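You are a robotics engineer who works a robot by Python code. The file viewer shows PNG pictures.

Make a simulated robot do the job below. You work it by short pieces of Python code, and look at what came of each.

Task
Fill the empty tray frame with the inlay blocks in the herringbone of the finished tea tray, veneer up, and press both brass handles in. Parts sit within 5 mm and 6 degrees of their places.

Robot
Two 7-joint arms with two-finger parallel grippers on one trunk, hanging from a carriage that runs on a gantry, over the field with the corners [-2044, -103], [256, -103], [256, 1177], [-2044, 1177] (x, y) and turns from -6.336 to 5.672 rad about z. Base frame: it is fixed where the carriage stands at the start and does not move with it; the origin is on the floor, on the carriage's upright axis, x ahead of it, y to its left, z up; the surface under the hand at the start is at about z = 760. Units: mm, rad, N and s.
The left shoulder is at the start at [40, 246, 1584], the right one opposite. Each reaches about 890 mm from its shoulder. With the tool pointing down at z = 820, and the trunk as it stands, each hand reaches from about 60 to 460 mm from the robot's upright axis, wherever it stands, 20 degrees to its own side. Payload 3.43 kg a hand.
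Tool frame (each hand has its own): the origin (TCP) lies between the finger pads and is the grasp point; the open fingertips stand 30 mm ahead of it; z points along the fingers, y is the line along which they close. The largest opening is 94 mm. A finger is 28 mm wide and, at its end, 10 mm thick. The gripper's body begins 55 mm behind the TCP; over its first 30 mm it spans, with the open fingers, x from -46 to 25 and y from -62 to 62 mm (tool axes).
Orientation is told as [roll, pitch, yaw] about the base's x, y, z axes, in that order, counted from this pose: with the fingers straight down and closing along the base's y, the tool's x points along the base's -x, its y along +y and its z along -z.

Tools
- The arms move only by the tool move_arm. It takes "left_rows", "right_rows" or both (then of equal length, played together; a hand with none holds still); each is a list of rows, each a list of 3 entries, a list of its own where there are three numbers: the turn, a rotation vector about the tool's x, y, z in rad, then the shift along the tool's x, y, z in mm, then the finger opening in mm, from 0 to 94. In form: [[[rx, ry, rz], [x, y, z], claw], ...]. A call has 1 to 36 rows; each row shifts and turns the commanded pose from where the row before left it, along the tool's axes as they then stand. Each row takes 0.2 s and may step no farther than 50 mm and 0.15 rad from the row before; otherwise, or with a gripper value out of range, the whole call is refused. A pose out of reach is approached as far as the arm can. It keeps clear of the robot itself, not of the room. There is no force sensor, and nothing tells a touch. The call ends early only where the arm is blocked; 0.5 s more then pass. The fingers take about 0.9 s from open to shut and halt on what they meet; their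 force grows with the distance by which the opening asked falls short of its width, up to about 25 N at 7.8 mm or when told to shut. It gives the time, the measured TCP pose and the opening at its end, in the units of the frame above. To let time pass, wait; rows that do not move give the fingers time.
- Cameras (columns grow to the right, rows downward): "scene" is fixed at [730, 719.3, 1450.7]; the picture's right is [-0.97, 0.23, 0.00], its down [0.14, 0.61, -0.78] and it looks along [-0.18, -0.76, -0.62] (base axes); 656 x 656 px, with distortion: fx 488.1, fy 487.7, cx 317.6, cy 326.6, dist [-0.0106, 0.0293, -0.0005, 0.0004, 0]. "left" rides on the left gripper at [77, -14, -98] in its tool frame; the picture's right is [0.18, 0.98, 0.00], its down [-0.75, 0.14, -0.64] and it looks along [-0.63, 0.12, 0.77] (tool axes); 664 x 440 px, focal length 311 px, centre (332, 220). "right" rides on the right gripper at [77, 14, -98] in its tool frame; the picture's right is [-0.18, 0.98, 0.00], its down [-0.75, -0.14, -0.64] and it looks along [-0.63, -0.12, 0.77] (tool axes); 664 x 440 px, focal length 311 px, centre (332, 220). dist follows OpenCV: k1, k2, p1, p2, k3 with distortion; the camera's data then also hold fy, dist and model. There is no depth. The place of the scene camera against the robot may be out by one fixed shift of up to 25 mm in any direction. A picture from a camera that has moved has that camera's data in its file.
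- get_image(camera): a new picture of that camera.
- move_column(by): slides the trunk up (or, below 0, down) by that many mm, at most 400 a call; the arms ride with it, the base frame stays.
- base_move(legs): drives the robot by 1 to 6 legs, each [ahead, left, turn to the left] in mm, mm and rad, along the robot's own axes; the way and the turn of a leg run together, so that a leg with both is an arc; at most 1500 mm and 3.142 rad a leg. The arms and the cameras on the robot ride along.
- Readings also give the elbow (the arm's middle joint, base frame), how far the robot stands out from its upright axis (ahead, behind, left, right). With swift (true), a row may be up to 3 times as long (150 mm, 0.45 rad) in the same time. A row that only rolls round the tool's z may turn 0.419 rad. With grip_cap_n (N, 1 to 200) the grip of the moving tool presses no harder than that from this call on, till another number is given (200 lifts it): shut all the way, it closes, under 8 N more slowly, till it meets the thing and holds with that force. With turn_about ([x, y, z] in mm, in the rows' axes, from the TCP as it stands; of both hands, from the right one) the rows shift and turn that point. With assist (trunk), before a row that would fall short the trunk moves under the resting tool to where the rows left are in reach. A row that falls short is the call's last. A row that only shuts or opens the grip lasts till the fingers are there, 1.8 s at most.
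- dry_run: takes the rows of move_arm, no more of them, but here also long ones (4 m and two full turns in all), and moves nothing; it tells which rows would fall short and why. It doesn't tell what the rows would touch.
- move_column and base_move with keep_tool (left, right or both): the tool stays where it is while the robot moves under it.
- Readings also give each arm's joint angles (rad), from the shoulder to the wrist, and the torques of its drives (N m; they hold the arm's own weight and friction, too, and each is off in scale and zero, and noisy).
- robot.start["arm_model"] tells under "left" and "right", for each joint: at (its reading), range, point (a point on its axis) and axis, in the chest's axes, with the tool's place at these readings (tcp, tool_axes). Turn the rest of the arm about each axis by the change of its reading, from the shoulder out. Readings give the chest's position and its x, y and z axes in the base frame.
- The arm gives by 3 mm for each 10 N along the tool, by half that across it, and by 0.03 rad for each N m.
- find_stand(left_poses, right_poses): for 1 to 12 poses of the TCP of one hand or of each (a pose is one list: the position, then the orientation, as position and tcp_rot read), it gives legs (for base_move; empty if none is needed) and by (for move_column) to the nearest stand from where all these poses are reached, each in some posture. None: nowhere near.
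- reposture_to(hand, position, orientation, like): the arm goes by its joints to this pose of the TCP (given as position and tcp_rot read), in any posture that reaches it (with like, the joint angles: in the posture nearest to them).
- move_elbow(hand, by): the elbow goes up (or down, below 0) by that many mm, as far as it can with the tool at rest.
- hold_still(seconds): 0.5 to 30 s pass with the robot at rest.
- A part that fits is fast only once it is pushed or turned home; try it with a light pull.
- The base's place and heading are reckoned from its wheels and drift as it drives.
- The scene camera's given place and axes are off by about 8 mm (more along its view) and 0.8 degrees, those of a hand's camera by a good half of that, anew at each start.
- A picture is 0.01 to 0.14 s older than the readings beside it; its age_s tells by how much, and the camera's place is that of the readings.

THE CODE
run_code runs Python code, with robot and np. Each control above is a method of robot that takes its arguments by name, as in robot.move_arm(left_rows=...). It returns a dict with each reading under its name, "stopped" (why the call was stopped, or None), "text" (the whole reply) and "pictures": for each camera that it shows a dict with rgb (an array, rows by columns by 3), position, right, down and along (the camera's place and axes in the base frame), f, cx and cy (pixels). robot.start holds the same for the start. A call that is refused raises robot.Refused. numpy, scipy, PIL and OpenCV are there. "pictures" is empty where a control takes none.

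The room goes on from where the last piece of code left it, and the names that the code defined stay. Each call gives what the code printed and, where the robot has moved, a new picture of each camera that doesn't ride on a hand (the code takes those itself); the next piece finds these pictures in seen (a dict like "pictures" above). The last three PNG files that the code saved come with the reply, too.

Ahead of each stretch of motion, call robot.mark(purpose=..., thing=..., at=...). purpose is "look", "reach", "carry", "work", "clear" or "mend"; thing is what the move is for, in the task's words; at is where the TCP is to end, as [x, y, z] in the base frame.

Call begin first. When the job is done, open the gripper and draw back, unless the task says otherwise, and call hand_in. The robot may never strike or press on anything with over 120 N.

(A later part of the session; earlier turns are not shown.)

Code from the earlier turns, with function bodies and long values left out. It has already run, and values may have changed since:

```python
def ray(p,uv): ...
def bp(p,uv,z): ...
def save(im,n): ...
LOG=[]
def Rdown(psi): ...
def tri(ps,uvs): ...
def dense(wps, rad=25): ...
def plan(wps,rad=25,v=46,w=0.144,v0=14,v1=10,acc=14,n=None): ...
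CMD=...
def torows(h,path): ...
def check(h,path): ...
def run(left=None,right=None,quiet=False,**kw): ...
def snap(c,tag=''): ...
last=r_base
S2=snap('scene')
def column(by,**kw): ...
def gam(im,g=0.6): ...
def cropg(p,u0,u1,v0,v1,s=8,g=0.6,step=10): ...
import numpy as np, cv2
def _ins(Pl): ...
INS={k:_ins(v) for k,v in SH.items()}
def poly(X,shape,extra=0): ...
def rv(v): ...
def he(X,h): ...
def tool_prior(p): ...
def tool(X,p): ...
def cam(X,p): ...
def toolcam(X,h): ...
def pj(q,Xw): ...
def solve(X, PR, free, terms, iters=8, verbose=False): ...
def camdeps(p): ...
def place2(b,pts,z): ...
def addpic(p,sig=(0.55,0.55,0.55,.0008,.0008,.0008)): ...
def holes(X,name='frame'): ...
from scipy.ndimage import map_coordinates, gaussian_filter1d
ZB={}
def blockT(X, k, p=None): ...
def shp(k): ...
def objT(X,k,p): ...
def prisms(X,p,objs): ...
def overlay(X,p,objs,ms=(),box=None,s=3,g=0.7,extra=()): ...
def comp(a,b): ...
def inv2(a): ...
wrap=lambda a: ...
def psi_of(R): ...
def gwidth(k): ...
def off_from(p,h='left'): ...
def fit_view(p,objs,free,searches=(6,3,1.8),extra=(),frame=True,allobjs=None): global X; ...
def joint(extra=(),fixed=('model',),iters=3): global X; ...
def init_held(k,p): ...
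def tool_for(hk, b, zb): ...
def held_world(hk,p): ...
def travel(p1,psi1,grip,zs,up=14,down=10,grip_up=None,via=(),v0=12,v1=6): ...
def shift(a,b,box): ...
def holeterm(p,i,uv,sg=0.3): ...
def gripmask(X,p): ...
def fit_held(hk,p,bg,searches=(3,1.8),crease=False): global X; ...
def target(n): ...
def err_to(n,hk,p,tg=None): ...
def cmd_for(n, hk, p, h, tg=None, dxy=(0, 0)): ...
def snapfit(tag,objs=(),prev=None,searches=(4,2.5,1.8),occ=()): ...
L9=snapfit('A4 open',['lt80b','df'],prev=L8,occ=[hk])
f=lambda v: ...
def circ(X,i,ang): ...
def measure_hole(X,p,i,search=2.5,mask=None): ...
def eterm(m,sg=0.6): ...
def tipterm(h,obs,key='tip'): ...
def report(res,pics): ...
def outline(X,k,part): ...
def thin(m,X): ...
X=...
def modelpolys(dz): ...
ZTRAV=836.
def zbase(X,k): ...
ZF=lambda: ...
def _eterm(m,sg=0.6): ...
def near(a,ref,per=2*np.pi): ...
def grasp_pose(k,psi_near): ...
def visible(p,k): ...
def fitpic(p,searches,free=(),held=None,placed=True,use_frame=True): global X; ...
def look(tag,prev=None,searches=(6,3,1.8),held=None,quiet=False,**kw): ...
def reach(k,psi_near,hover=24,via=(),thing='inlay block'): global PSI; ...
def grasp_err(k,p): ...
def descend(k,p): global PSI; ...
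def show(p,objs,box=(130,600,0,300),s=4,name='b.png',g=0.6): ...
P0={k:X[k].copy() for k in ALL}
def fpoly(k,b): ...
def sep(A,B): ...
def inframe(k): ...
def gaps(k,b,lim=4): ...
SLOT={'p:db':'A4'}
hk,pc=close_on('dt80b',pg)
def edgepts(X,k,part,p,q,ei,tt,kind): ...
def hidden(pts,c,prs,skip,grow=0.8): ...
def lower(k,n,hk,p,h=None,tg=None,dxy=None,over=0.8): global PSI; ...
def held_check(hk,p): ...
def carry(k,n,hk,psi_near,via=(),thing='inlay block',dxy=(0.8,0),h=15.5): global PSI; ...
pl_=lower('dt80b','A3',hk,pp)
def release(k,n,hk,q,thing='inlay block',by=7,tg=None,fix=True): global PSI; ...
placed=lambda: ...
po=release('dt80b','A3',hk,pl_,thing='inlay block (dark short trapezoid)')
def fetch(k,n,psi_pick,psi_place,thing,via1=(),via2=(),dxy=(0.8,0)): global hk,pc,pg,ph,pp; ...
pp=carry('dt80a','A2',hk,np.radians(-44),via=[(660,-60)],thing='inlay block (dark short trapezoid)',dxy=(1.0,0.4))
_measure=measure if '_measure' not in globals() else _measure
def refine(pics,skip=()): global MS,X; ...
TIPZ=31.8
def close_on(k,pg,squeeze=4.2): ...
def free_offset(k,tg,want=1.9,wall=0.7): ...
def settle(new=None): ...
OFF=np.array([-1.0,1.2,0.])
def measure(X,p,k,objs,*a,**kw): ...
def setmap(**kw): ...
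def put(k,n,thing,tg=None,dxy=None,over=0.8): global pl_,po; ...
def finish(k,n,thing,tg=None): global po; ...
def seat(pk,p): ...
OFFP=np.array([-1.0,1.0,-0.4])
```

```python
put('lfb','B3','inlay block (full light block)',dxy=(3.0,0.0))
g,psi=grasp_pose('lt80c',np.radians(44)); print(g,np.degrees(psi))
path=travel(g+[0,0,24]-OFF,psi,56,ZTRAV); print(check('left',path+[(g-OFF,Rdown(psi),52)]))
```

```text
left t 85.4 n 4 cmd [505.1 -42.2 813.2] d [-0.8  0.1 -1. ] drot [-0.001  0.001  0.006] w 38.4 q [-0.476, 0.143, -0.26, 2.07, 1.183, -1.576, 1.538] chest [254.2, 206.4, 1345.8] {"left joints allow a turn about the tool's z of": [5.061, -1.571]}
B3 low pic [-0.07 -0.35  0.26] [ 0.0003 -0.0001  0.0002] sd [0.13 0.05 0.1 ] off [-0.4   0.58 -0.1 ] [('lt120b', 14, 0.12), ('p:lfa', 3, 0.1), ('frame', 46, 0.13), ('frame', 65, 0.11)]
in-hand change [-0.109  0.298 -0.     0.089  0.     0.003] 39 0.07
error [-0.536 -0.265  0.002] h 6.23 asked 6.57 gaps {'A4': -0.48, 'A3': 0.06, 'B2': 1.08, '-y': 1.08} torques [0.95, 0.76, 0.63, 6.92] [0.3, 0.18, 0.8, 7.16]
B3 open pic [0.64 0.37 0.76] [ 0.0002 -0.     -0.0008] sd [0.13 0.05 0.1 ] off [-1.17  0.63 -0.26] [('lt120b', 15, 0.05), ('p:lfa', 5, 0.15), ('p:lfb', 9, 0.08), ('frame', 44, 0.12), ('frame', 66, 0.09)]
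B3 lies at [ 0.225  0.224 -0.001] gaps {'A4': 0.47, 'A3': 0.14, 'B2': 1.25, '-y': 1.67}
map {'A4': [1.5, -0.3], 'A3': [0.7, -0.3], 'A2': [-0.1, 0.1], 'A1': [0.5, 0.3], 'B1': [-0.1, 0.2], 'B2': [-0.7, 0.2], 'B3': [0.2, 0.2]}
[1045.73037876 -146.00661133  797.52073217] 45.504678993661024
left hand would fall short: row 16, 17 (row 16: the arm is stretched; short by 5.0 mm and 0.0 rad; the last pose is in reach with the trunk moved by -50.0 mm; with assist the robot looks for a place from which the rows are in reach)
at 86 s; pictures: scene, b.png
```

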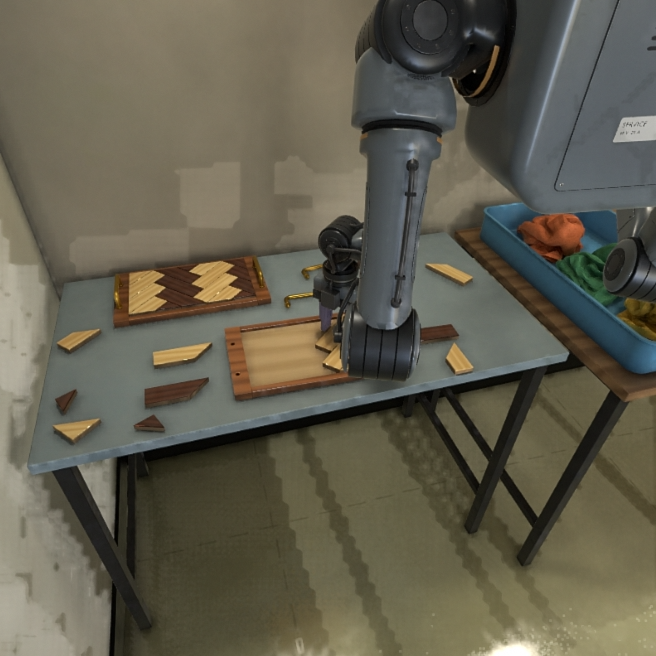

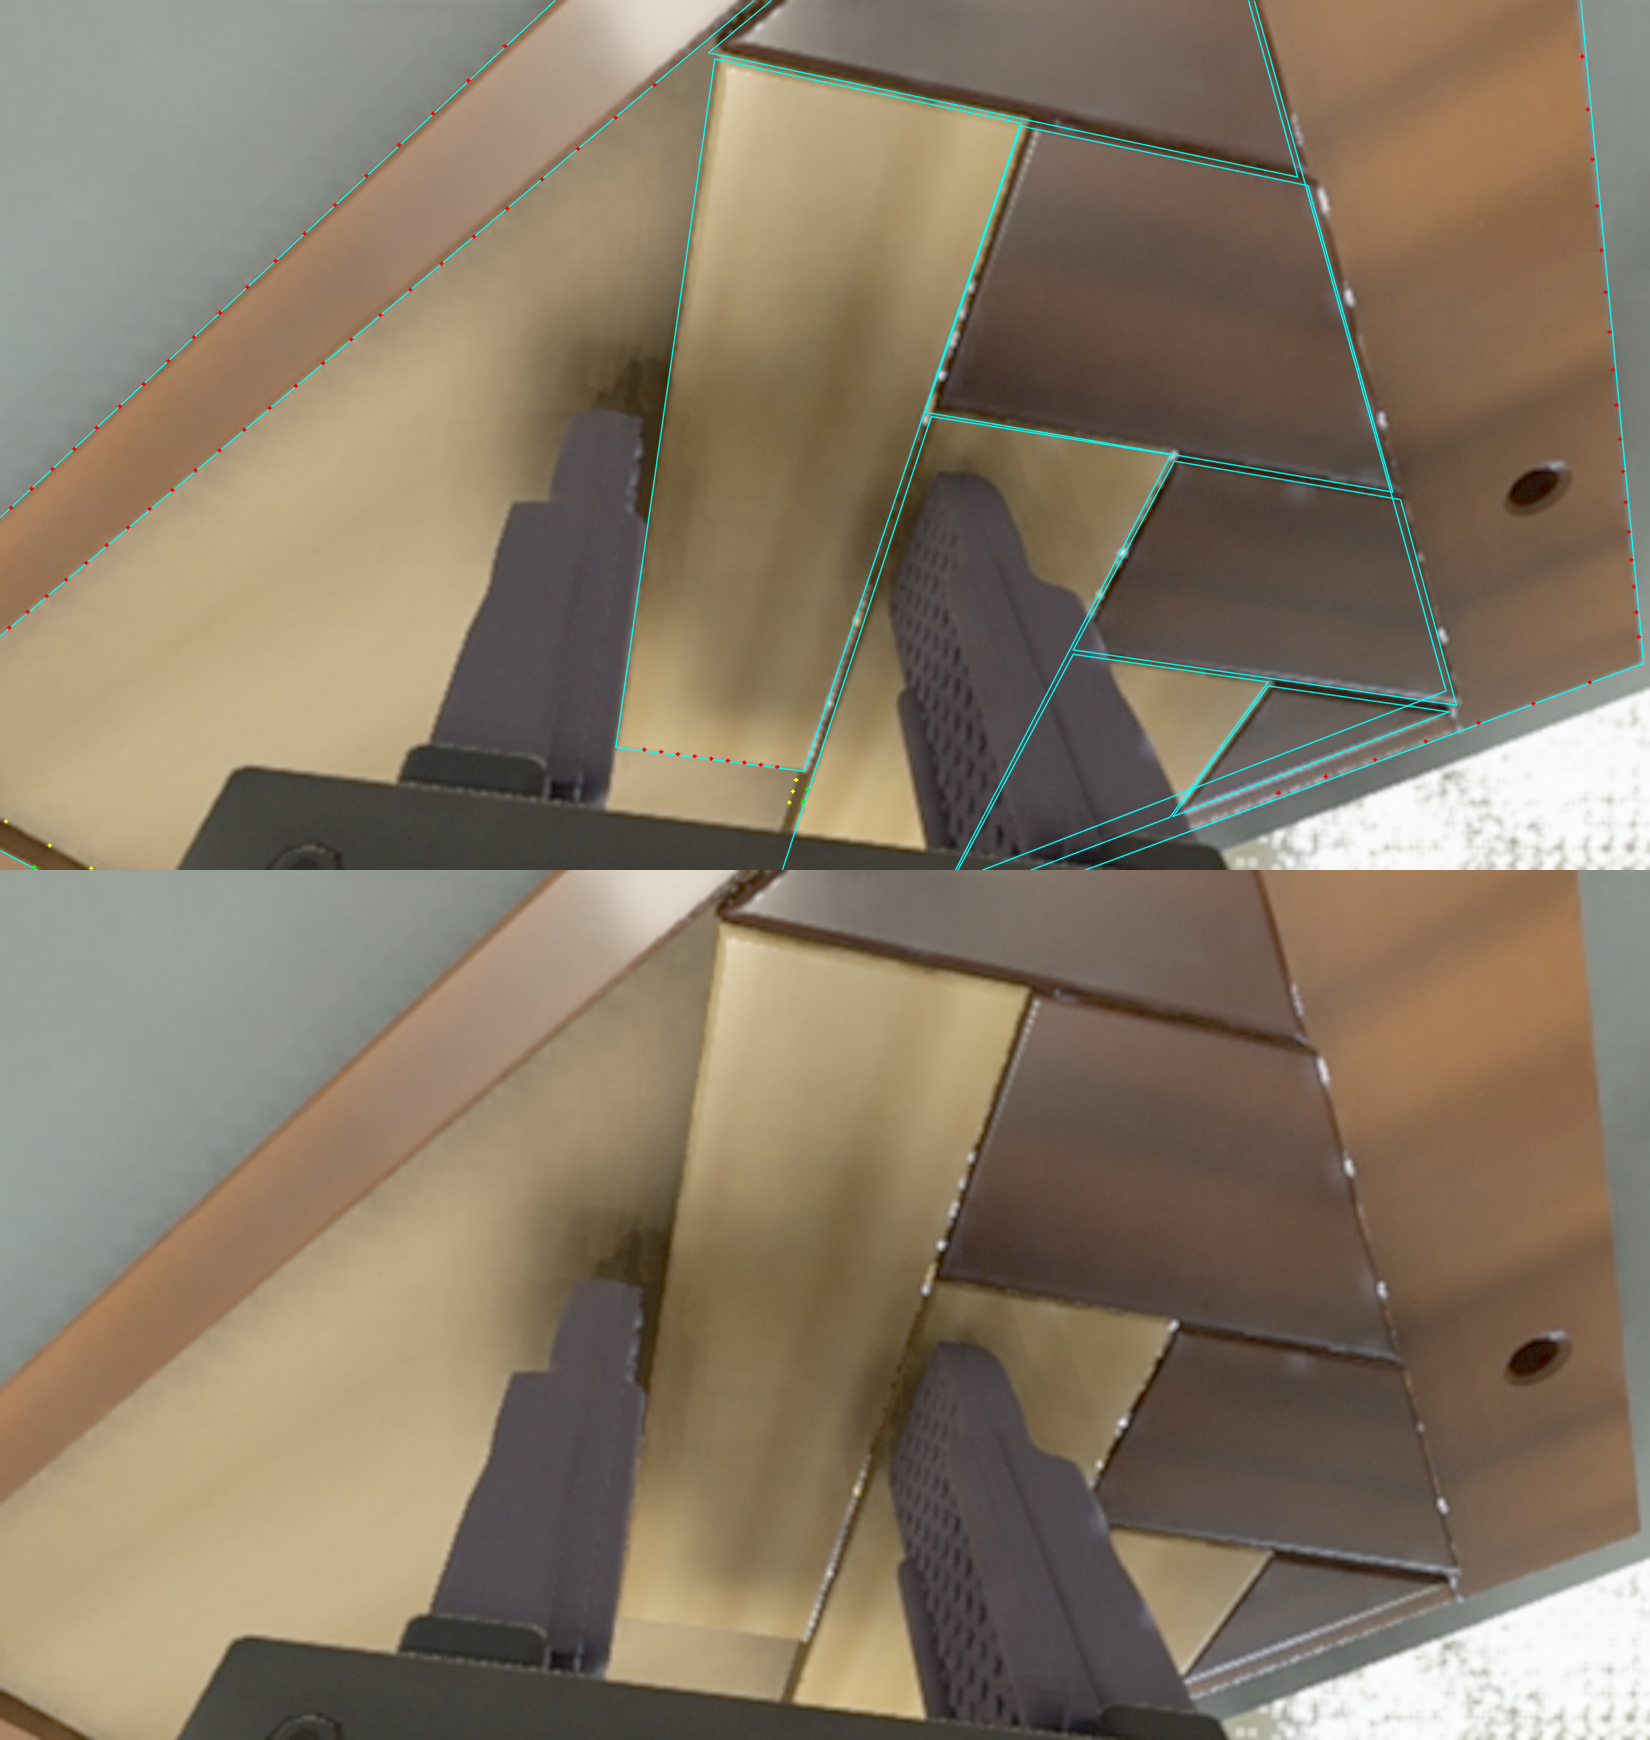

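```python
pa=[p for p in LOG if p['tag']=='dt80b hover'][0]; pb=[p for p in LOG if p['tag']=='dt80b grasp'][0]
qa,qb=cam(X,pa),cam(X,pb)
print('table edge',bp(qa,[[5,211],[190,226],[590,266]],X['zt'][0]-1).round(1))
ma,mb=gripmask(X,pa),gripmask(X,pb)
ga,gb=[cv2.cvtColor(p['rgb'],cv2.COLOR_RGB2GRAY).astype(np.float32) for p in (pa,pb)]
hp=lambda g:cv2.GaussianBlur(g,(0,0),1)-cv2.GaussianBlur(g,(0,0),8)
ga,gb=hp(ga),hp(gb)
for box in ((5,110,240,400),(560,660,280,330)):
    uu,vv=np.meshgrid(np.arange(box[0],box[1]),np.arange(box[2],box[3])); uv=np.c_[uu.ravel(),vv.ravel()]; uv=uv[cv2.dilate(ma,np.ones((25,25),np.uint8))[uv[:,1],uv[:,0]]==0]
    d=ray(qa,uv+0.5); sc=[]
    for xw in np.arange(1085,1170,2.):
        n=np.array([1,0.06,0]); t=((np.array([xw,-146,0])-qa['position'])@n)/(d@n); Pw=qa['position']+d*t[:,None]; u2=pj(qb,Pw)
        ok=(u2[:,0]>2)&(u2[:,0]<661)&(u2[:,1]<437); ok[ok]&=cv2.dilate(mb,np.ones((25,25),np.uint8))[u2[ok,1].astype(int),u2[ok,0].astype(int)]==0
        sc.append((round(float(np.corrcoef(ga[uv[ok,1],uv[ok,0]],map_coordinates(gb,[u2[ok,1],u2[ok,0]],order=1))[0,1]),3),xw) if ok.sum()>200 else (0,xw))
    print(sorted(sc)[::-1][:4])
save(np.hstack([cropg(LOG[0],360,500,130,330,6,g=0.7),cropg(S2,305,445,10,210,6,g=0.7)]),'a.png')
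```

```text
table edge [[1097.3 -285.5  758.9]
 [1088.3 -165.5  758.9]
 [1073.7  134.8  758.9]]
[(0.524, np.float64(1113.0)), (0.523, np.float64(1115.0)), (0.522, np.float64(1111.0)), (0.52, np.float64(1109.0))]
[(0.688, np.float64(1143.0)), (0.687, np.float64(1145.0)), (0.686, np.float64(1141.0)), (0.684, np.float64(1139.0))]
at 86 s; pictures: a.png
```

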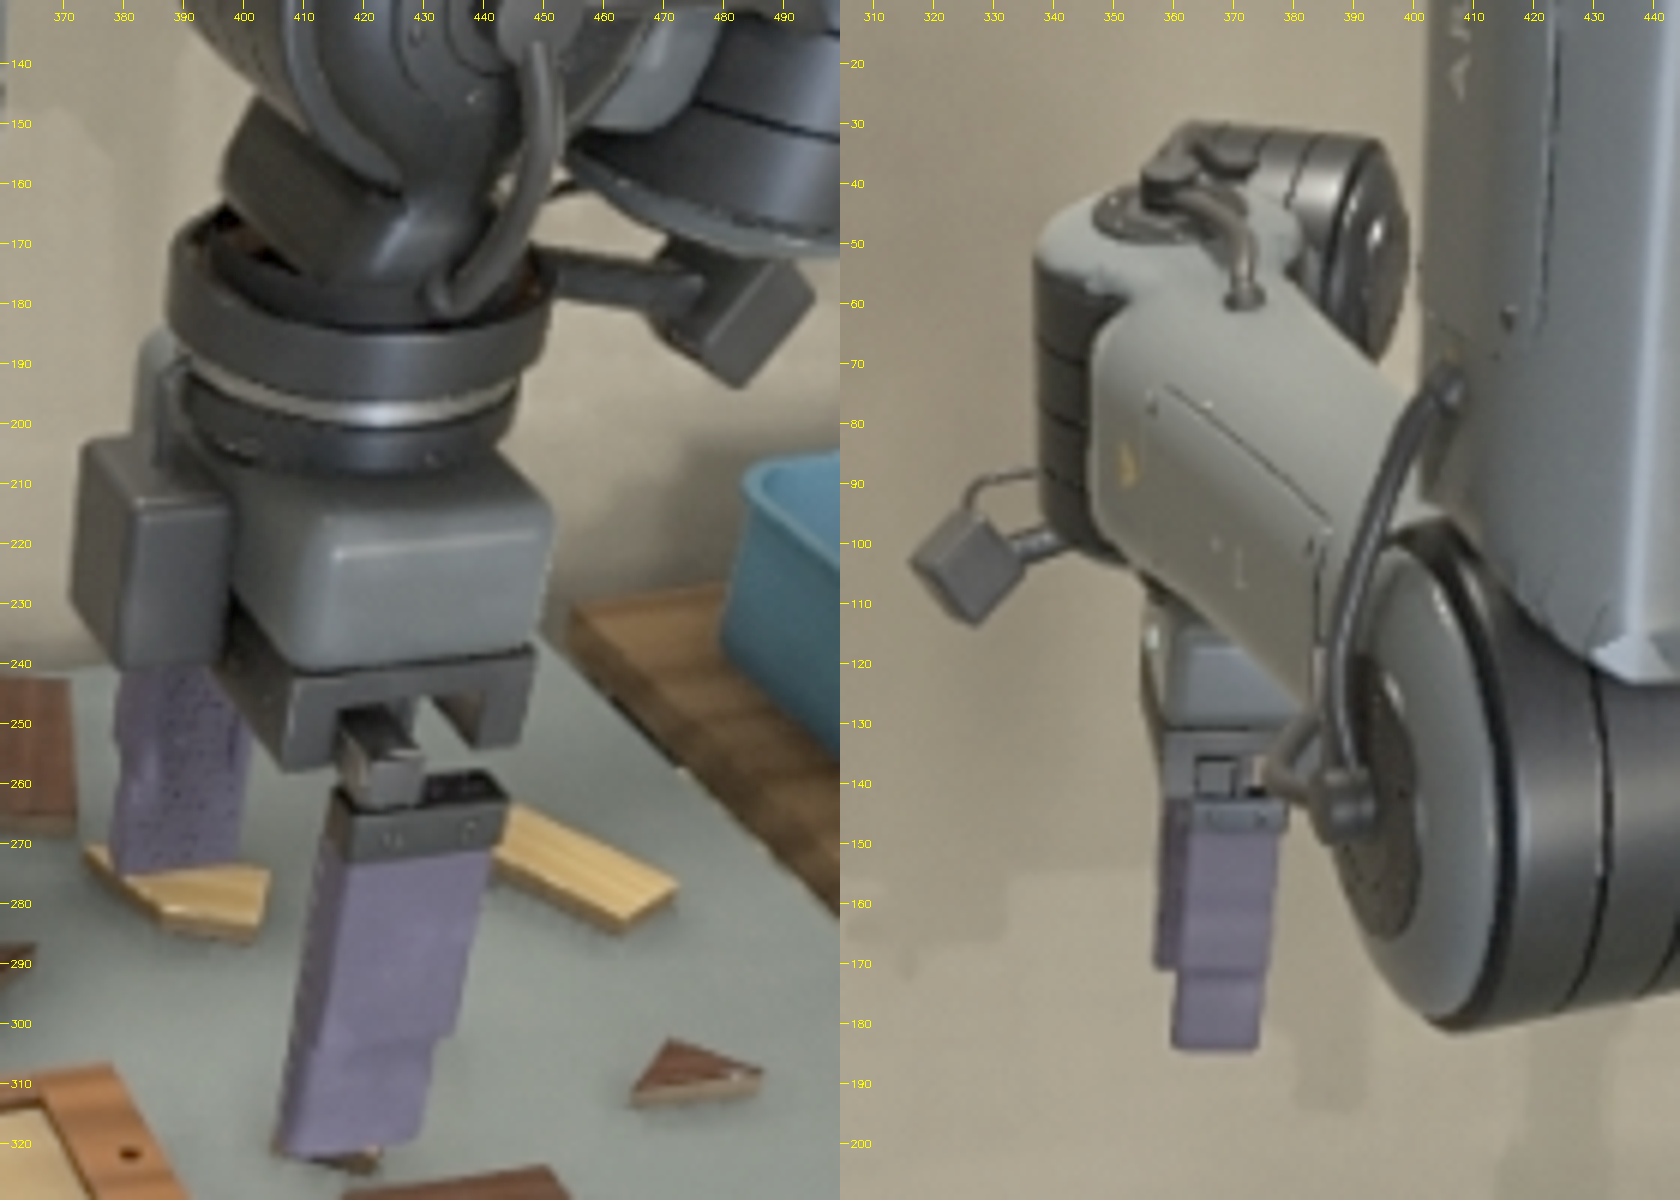

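```python
k='lt80c'; thing='inlay block (light short trapezoid)'
g,psi=grasp_pose(k,np.radians(44))
robot.mark(purpose='reach',thing=thing,at=[float(v) for v in g])
c=CMD['left']; hv=g+[0,0,74]-OFF
path=plan([c,(np.r_[c[0][:2],838],c[1],c[2]),(np.r_[0.35*c[0][:2]+0.65*hv[:2],842],Rdown(psi),54),(hv,Rdown(psi),56)],rad=[(14,25),(150,90)],v0=12,v1=8)
print(check('left',path))
run(path); PSI=psi
column(-50)
ph=look(k+' hover',searches=(9,5,2.5,1.8)); show(ph,[k],box=(0,664,0,330),s=3); print(grasp_err(k,ph))
```

```text
every row is in reach
left t 89.9 n 16 cmd [1046.7 -147.2  871.5] d [-2.5  1.1 -0.1] drot [ 0.     0.    -0.001] w 55.2 q [0.569, 0.735, 0.939, 0.499, 0.527, -1.363, 0.792] chest [254.1, 206.5, 1345.8] {"left joints allow a turn about the tool's z of": [4.887, -2.443]}
t: 91.1
left_position: [1044.3, -146.3, 822.7]
left_tcp_rot: [-0.002, 0.0, 0.793]
left_gripper_width: 55.2
left_joint angles: [0.579, 0.738, 0.941, 0.487, 0.545, -1.353, 0.773]
left_joint torques: [9.44, 16.14, -0.68, 6.98, -0.12, -0.09, 0.03]
left_elbow: [734.4, -6.0, 1106.8]
right_position: [-149.3, -170.9, 926.6]
right_tcp_rot: [-0.003, -0.498, -1.631]
right_gripper_width: 94.2
right_joint angles: [-0.07, -0.164, 0.354, 2.217, 0.761, -1.651, -1.143]
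right_joint torques: [6.56, 1.44, -0.91, 8.03, -0.39, 0.38, 0.05]
right_elbow: [46.5, 172.3, 960.5]
trunk travel left (down, up): [-450.0, 331.0]
robot x, y, heading: [256.5, 203.0, -1.626]
stands out: [427.0, 94.0, 863.0, 442.0]
chest position: [254.4, 206.4, 1296.4]
chest axes: [[-0.0591, -0.9982, 0.0002], [0.9982, -0.0591, 0.0003], [-0.0002, 0.0002, 1.0]]
lt80c hover pic [ 0.04 -0.26 -1.3 ] [-0.0001  0.0001  0.    ] sd [0.43 0.44 0.3 ] off [-1.51  1.32 -0.42] [('lt80c', 44, 0.22)]
(array([  0.49197949,  -0.02066664, -23.58200437]), np.float64(-0.0005922046100979017))
at 91 s; pictures: scene, b.png
```

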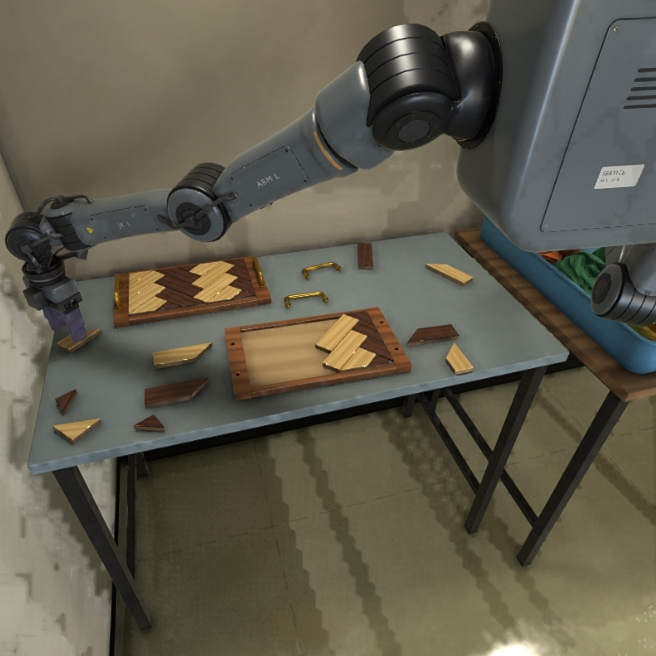

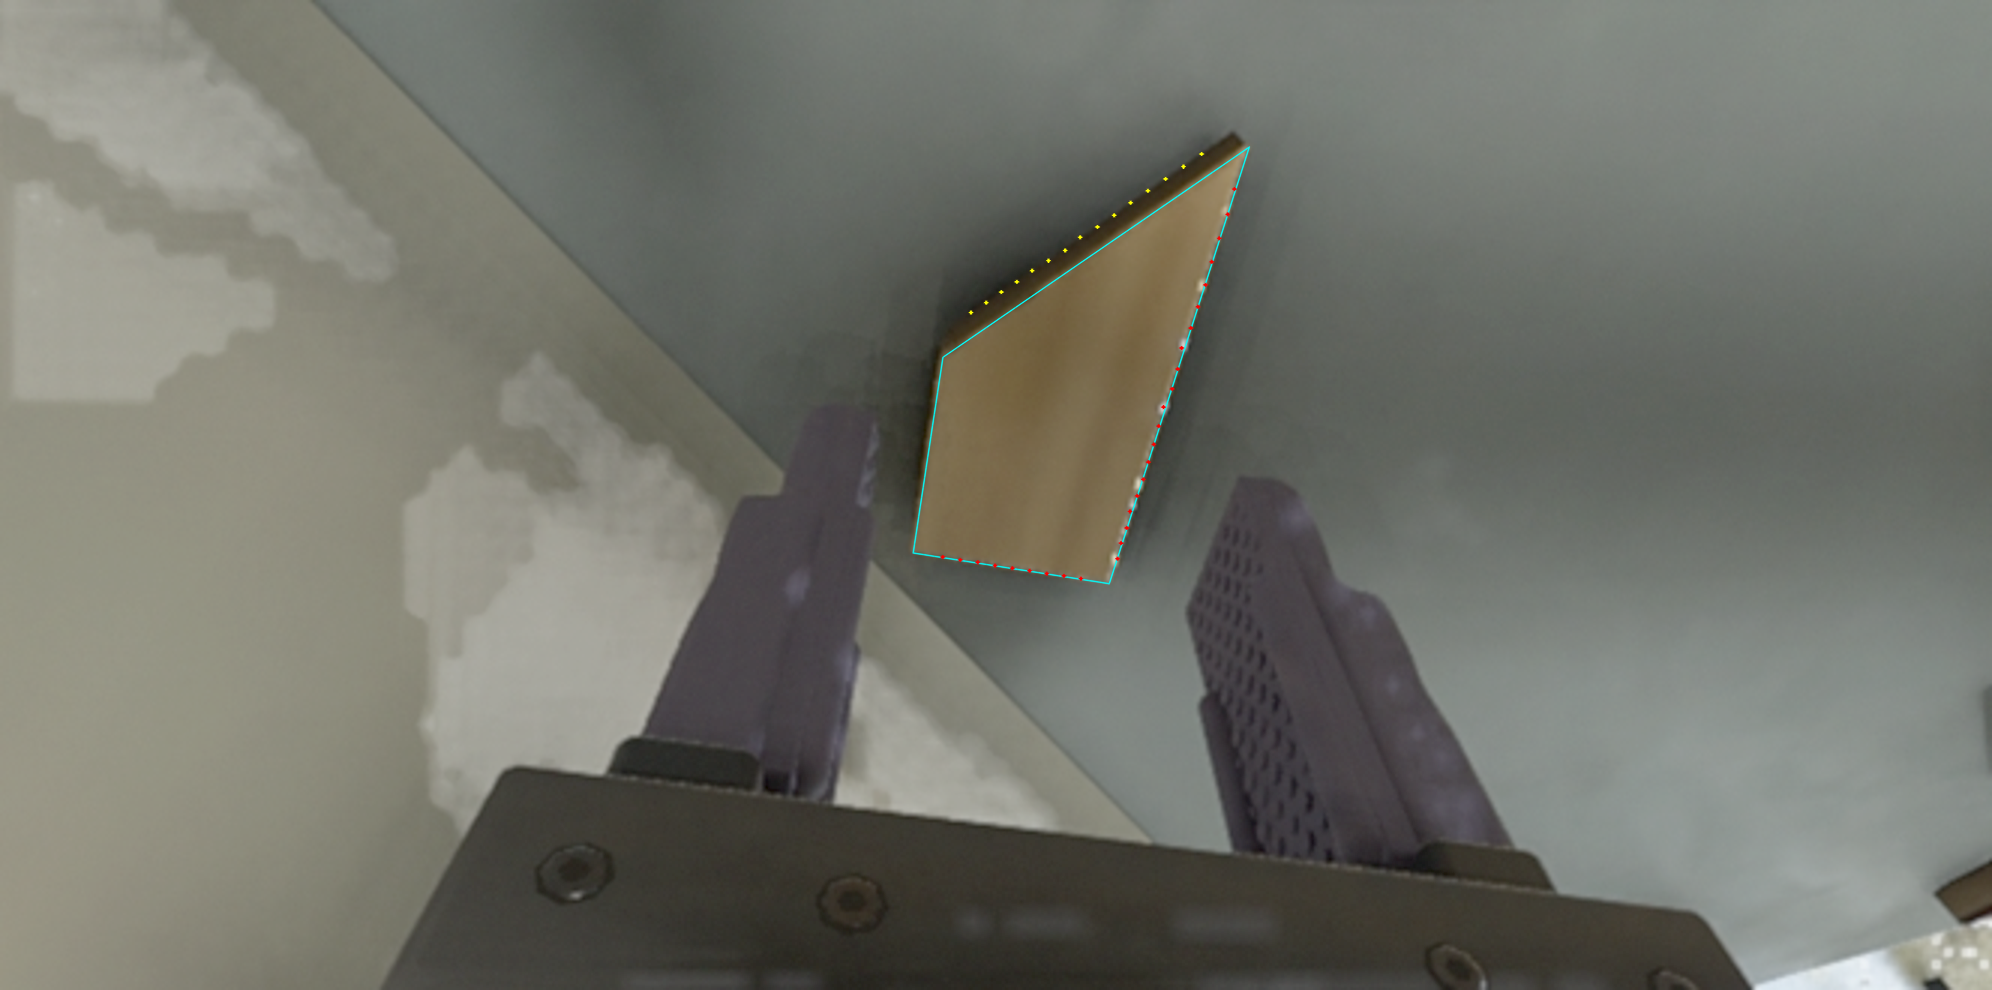

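```python
pg=descend(k,ph); d,da=grasp_err(k,pg)
assert np.abs(d).max()<2
hk,pc=close_on(k,pg); show(pc,[hk],box=(230,520,0,290),s=3,name='a.png')
assert abs(last['left_gripper_width']-38.5)<1.5
tb=comp(X['frame'],target('B4')+[2.4,0.3,0]); tp,ps=tool_for(hk,tb,ZF()+15.5); ps=near(ps,PSI)
robot.mark(purpose='carry',thing=thing,at=[float(tp[0]),float(tp[1]),float(tp[2]-9)])
column(50)
c=CMD['left']; e_=tp-OFFP
run(plan([c,(np.r_[e_[:2],ZTRAV],Rdown(ps),c[2]),(e_,Rdown(ps),c[2])],rad=[(30,10)],v0=12,v1=6)); PSI=ps
pp=look('B4 hover',held=hk); held_check(hk,pp); e=err_to('B4',hk,pp); print('error to place',e[0].round(3),round(e[1],2),gaps(k,target('B4')))
show(pp,[hk]+placed()+['frame'],s=3,box=(60,664,0,300))
```

```text
left t 92.2 n 3 cmd [1047.2 -147.2  797.9] d [-1.2  0.7  0.6] drot [ 0.001 -0.001 -0.003] w 51.5 q [0.618, 0.796, 0.944, 0.304, 0.408, -1.234, 0.892] chest [254.1, 206.6, 1296.4] {"left joints allow a turn about the tool's z of": [4.712, -2.094]}
lt80c grasp pic [-0.36 -0.35 -1.16] [0.     0.     0.0004] sd [0.43 0.44 0.24] off [-1.62  0.86 -0.36] [('lt80c', 50, 0.12)]
grasp error [ 0.26  0.6  -0.05] -0.003
left t 93.3 n 1 cmd [1047.2 -147.2  797.9] d [-1.7  2.  -0.4] drot [ 0.001 -0.001  0.   ] w 38.1 q [0.616, 0.794, 0.948, 0.307, 0.412, -1.236, 0.887] chest [254.2, 206.7, 1296.4] {"left joints allow a turn about the tool's z of": [4.712, -2.094]}
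lt80c closed pic [-0.35 -1.1  -0.74] [-0.0001  0.      0.0002] sd [0.44 0.44 0.26] off [-1.34  1.39 -0.71] [('lt80c', 36, 0.12)]
prior [ 0.533  0.    -0.002 26.283  0.     0.   ]
held:lt80c [ 0.391  0.095  0.004 26.139  0.     0.   ] [0.116 0.075 0.002 0.199 0.001 0.001] 54 0.19
depth 5.66 width 38.1
t: 94.5
left_position: [1044.5, -145.5, 849.0]
left_tcp_rot: [-0.001, -0.002, 0.792]
left_gripper_width: 38.1
left_joint angles: [0.611, 0.784, 0.949, 0.333, 0.435, -1.25, 0.866]
left_joint torques: [9.6, 16.05, -0.82, 7.09, -0.01, -0.18, -0.01]
left_elbow: [745.1, -7.1, 1173.1]
right_position: [-149.8, -169.1, 975.6]
right_tcp_rot: [-0.005, -0.498, -1.631]
right_gripper_width: 94.2
right_joint angles: [-0.072, -0.159, 0.351, 2.217, 0.768, -1.653, -1.143]
right_joint torques: [7.05, 1.9, -0.63, 8.14, -0.57, 0.23, 0.02]
right_elbow: [49.7, 174.1, 1008.1]
trunk travel left (down, up): [-500.0, 281.0]
robot x, y, heading: [256.5, 203.1, -1.626]
stands out: [426.0, 94.0, 862.0, 443.0]
chest position: [253.8, 206.9, 1345.2]
chest axes: [[-0.0592, -0.9982, -0.0002], [0.9982, -0.0592, -0.0003], [0.0003, -0.0002, 1.0]]
left t 98.0 n 15 cmd [532.8 -74.4 822.9] d [-2.1 -0.5  0. ] drot [0.    0.    0.003] w 38.1 q [-0.393, 0.182, -0.201, 2.032, 1.155, -1.665, 1.532] chest [254.2, 206.9, 1346.9] {"left joints allow a turn about the tool's z of": [4.363, -1.571]}
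B4 hover pic [-0.01  0.93  0.04] [ 0.0002 -0.0002  0.0017] sd [0.15 0.05 0.11] off [-2.15  0.56  0.05] [('lt120b', 19, 0.04), ('p:lfb', 13, 0.2), ('frame', 39, 0.28), ('frame', 71, 0.21), ('hole', 12, 0.22)]
in-hand change [ 0.248 -0.091  0.006 -0.134 -0.003 -0.002] 52 0.21
error to place [ 1.244 -0.137  0.005] 15.95 {'A4': 1.12, 'B3': 1.59, '-y': 1.15}
at 98 s; pictures: scene, a.png, b.png
```

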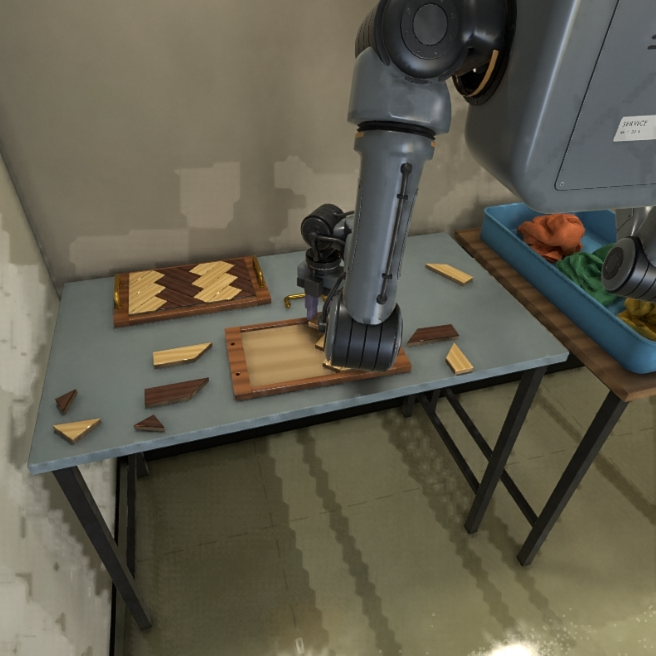

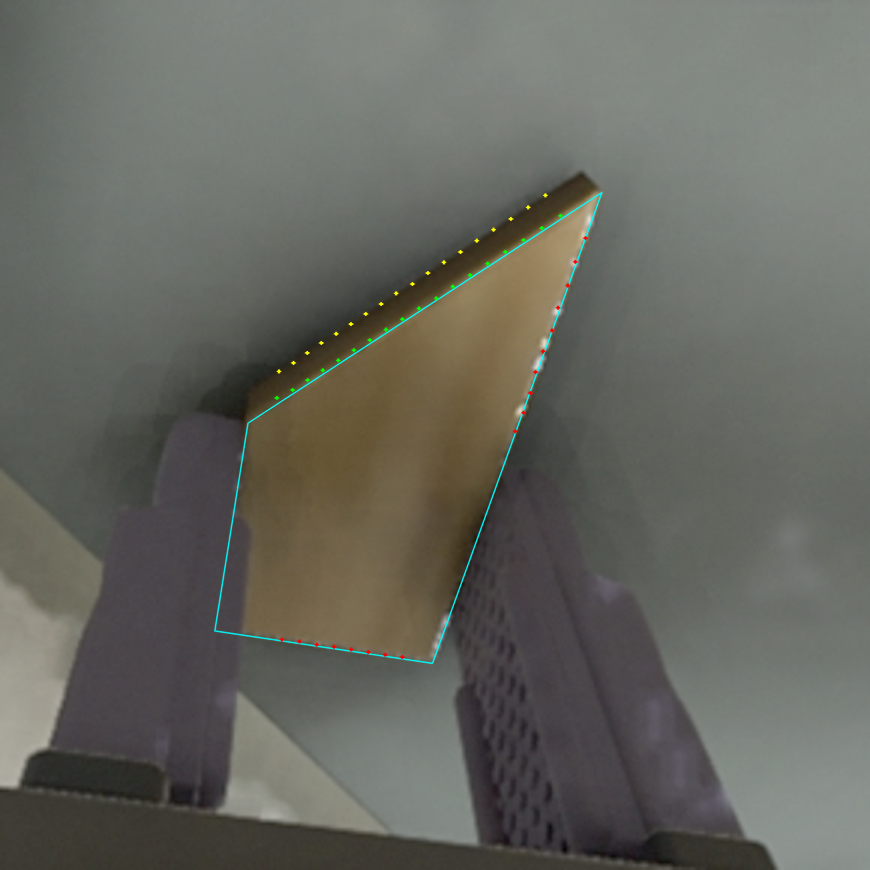

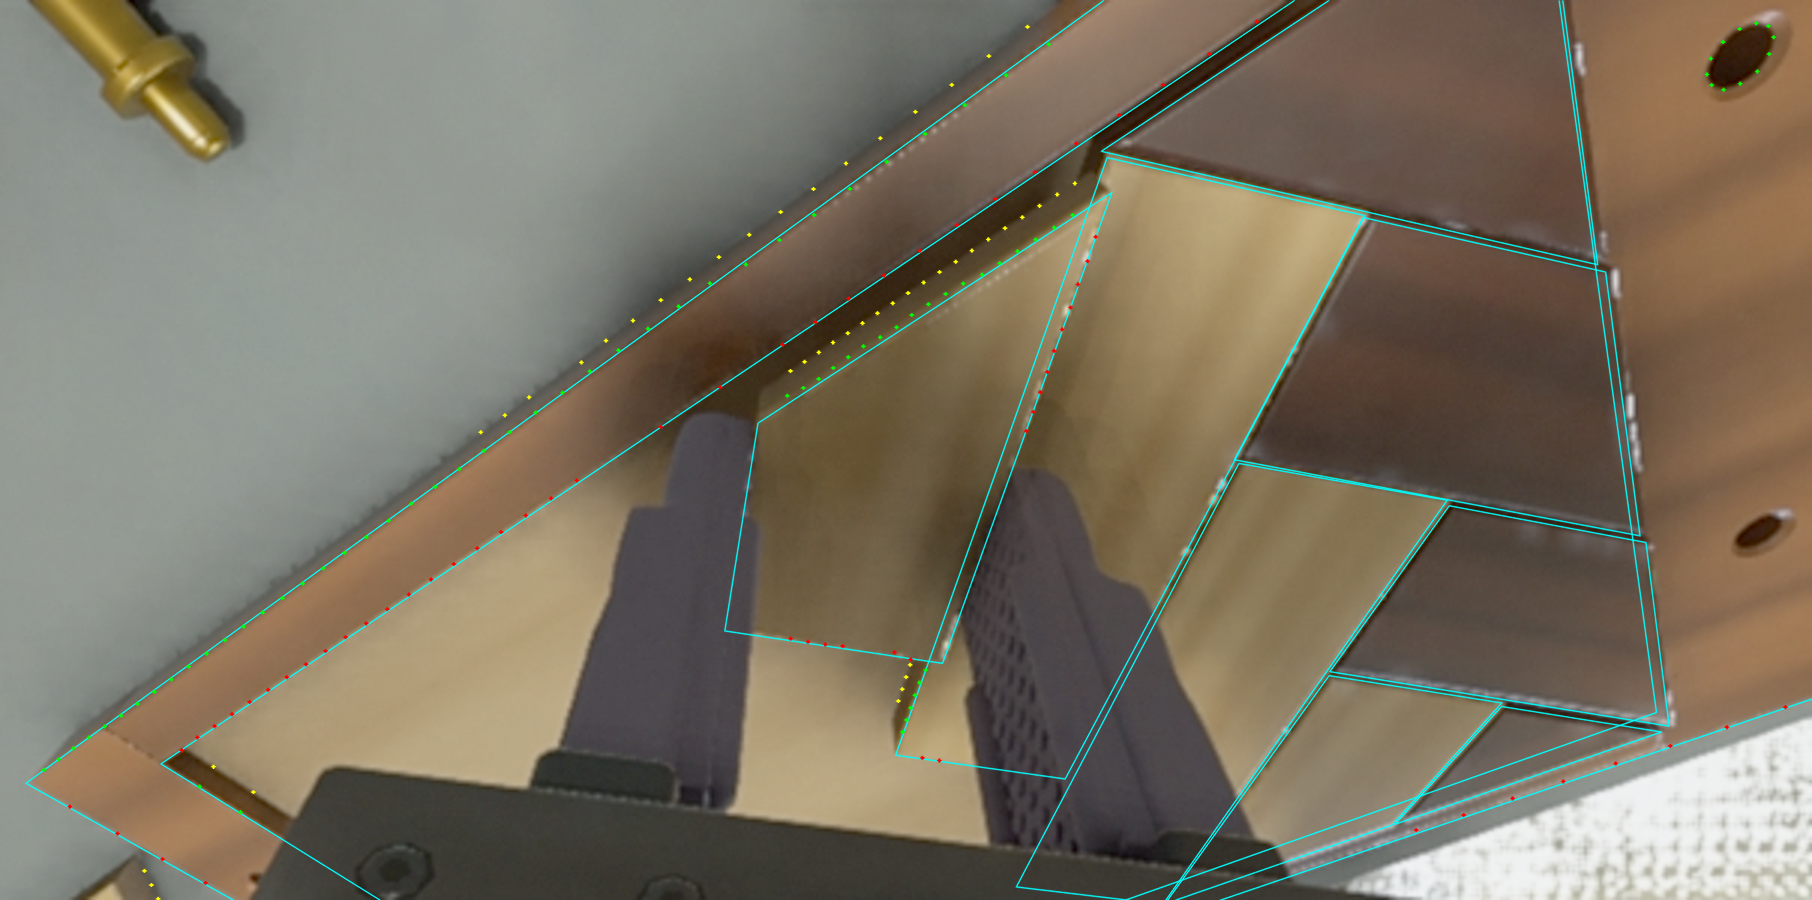

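```python
put('lt80c','B4',thing,dxy=(1.8,0.2))
he0=X['he_left'].copy(); f0=X['frame'].copy()
res=refine([p for p in LOG if p['cam']=='left' and p['tag'].endswith('hover') and 'ms' in p])
print('he change',(X['he_left']-he0).round(3),'tip reach',tool(X,L9)[0][2]-X['zt'][0]-X['fz'][0])
report(res,[p for p in LOG if p['cam']=='left' and p['tag'].endswith('hover') and p['tag'][0] in 'AB'])
for psn in (75,-105):
    g,psi=grasp_pose('dsc',np.radians(psn)); print(psn,g,np.degrees(psi),check('left',travel(g+[0,0,24]-OFF,psi,45,ZTRAV)+[(g-OFF,Rdown(psi),45)]))
```

```text
left t 99.1 n 4 cmd [531.6 -74.3 813.4] d [-1.7 -0.3 -1.2] drot [-0.001 -0.003  0.   ] w 38.1 q [-0.391, 0.129, -0.168, 2.0, 1.15, -1.628, 1.477] chest [254.0, 206.9, 1346.9] {"left joints allow a turn about the tool's z of": [4.538, -1.571]}
B4 low pic [0.09 0.02 1.1 ] [ 0.      0.0005 -0.0001] sd [0.38 0.06 0.18] off [-1.69  0.19  0.14] [('p:lfb', 13, 0.26), ('frame', 36, 0.28), ('frame', 84, 0.24)]
in-hand change [-0.155  0.132  0.001  0.044 -0.002  0.   ] 36 0.07
error [ 0.512 -0.385 -0.004] h 6.55 asked 6.46 gaps {'A4': 1.29, 'B3': 2.09, '-y': 0.75} torques [1.53, 1.83, 1.09, 7.02] [2.11, 1.35, 0.66, 6.77]
B4 open pic [-1.07  1.08 -0.1 ] [-0.0003  0.0002  0.0011] sd [0.36 0.06 0.19] off [-1.92  0.03  0.46] [('p:lfb', 18, 0.3), ('p:lt80c', 10, 0.16), ('frame', 35, 0.25), ('frame', 83, 0.22)]
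B4 lies at [ 0.347  0.346 -0.002] gaps {'A4': 1.64, 'B3': 1.68, '-y': 1.49}
map {'A4': [1.5, -0.3], 'A3': [0.6, -0.2], 'A2': [-0.1, 0.1], 'A1': [0.5, 0.3], 'B1': [-0.1, 0.2], 'B2': [-0.7, 0.2], 'B3': [-0.1, 0.5], 'B4': [0.3, 0.3]}
s [0.602] [0.045]
zt [760.121] [0.723]
H [11.097] [0.13]
he_left [ 0.353 -7.305 -2.276  0.004  0.001  0.003] [0.234 0.151 0.69  0.    0.001 0.001]
frame [560.449 -14.524   0.009] [0.242 0.222 0.001]
hole [162.029  45.004] [0.173 0.073]
fz [15.335  8.47   0.864] [0.115 0.13  0.161]
fin [141.86   85.404] [0.158 0.093]
fout [174.125  99.202] [0.18  0.103]
cs [3.83 1.62]
he change [-0.049  0.094  0.02   0.    -0.001  0.001] tip reach 31.51875970599218
11 A4 hover [-0.0577 -0.361   0.1714 -0.0008  0.0002  0.0006] [('lt80b', 0.09), ('df', 0.05), ('frame', 0.05), ('frame', 0.1), ('hole', 0.2)]
19 A3 hover [ 0.6094 -0.6162  0.2205  0.0002  0.      0.    ] [('frame', 0.06), ('frame', 0.13), ('hole', 0.57)]
25 A2 hover [-0.5134  0.0949  0.1614  0.0007 -0.0002  0.0005] [('dt120a', 0.07), ('lfa', 0.07), ('frame', 0.17), ('frame', 0.09), ('hole', 0.27), ('hole', 0.21)]
31 A1 hover [ 0.8529  0.0433  0.1747  0.0005 -0.     -0.0008] [('frame', 0.07), ('frame', 0.07), ('hole', 0.97)]
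37 B1 hover [-0.0482  0.0424 -0.0154 -0.      0.      0.0003] [('frame', 0.07), ('frame', 0.06), ('hole', 0.2)]
44 B2 hover [-0.4524  0.3241 -0.4154  0.0003  0.0001 -0.0001] [('frame', 0.17), ('frame', 0.12), ('hole', 0.29)]
50 B3 hover [ 0.3421  0.1347  0.001   0.0002  0.0004 -0.0003] [('lt120b', 0.05), ('frame', 0.08), ('frame', 0.12)]
56 B4 hover [-0.1584  0.5702  0.1517 -0.0001 -0.0002  0.0016] [('lt120b', 0.13), ('frame', 0.26), ('frame', 0.2), ('hole', 0.17)]
75 [1038.47961732   24.93390443  797.61857793] 74.76498277911986 every row is in reach
-105 [1038.10110766   23.54411507  797.61857793] -105.23501722088012 every row is in reach
at 100 s; pictures: scene, b.png
```

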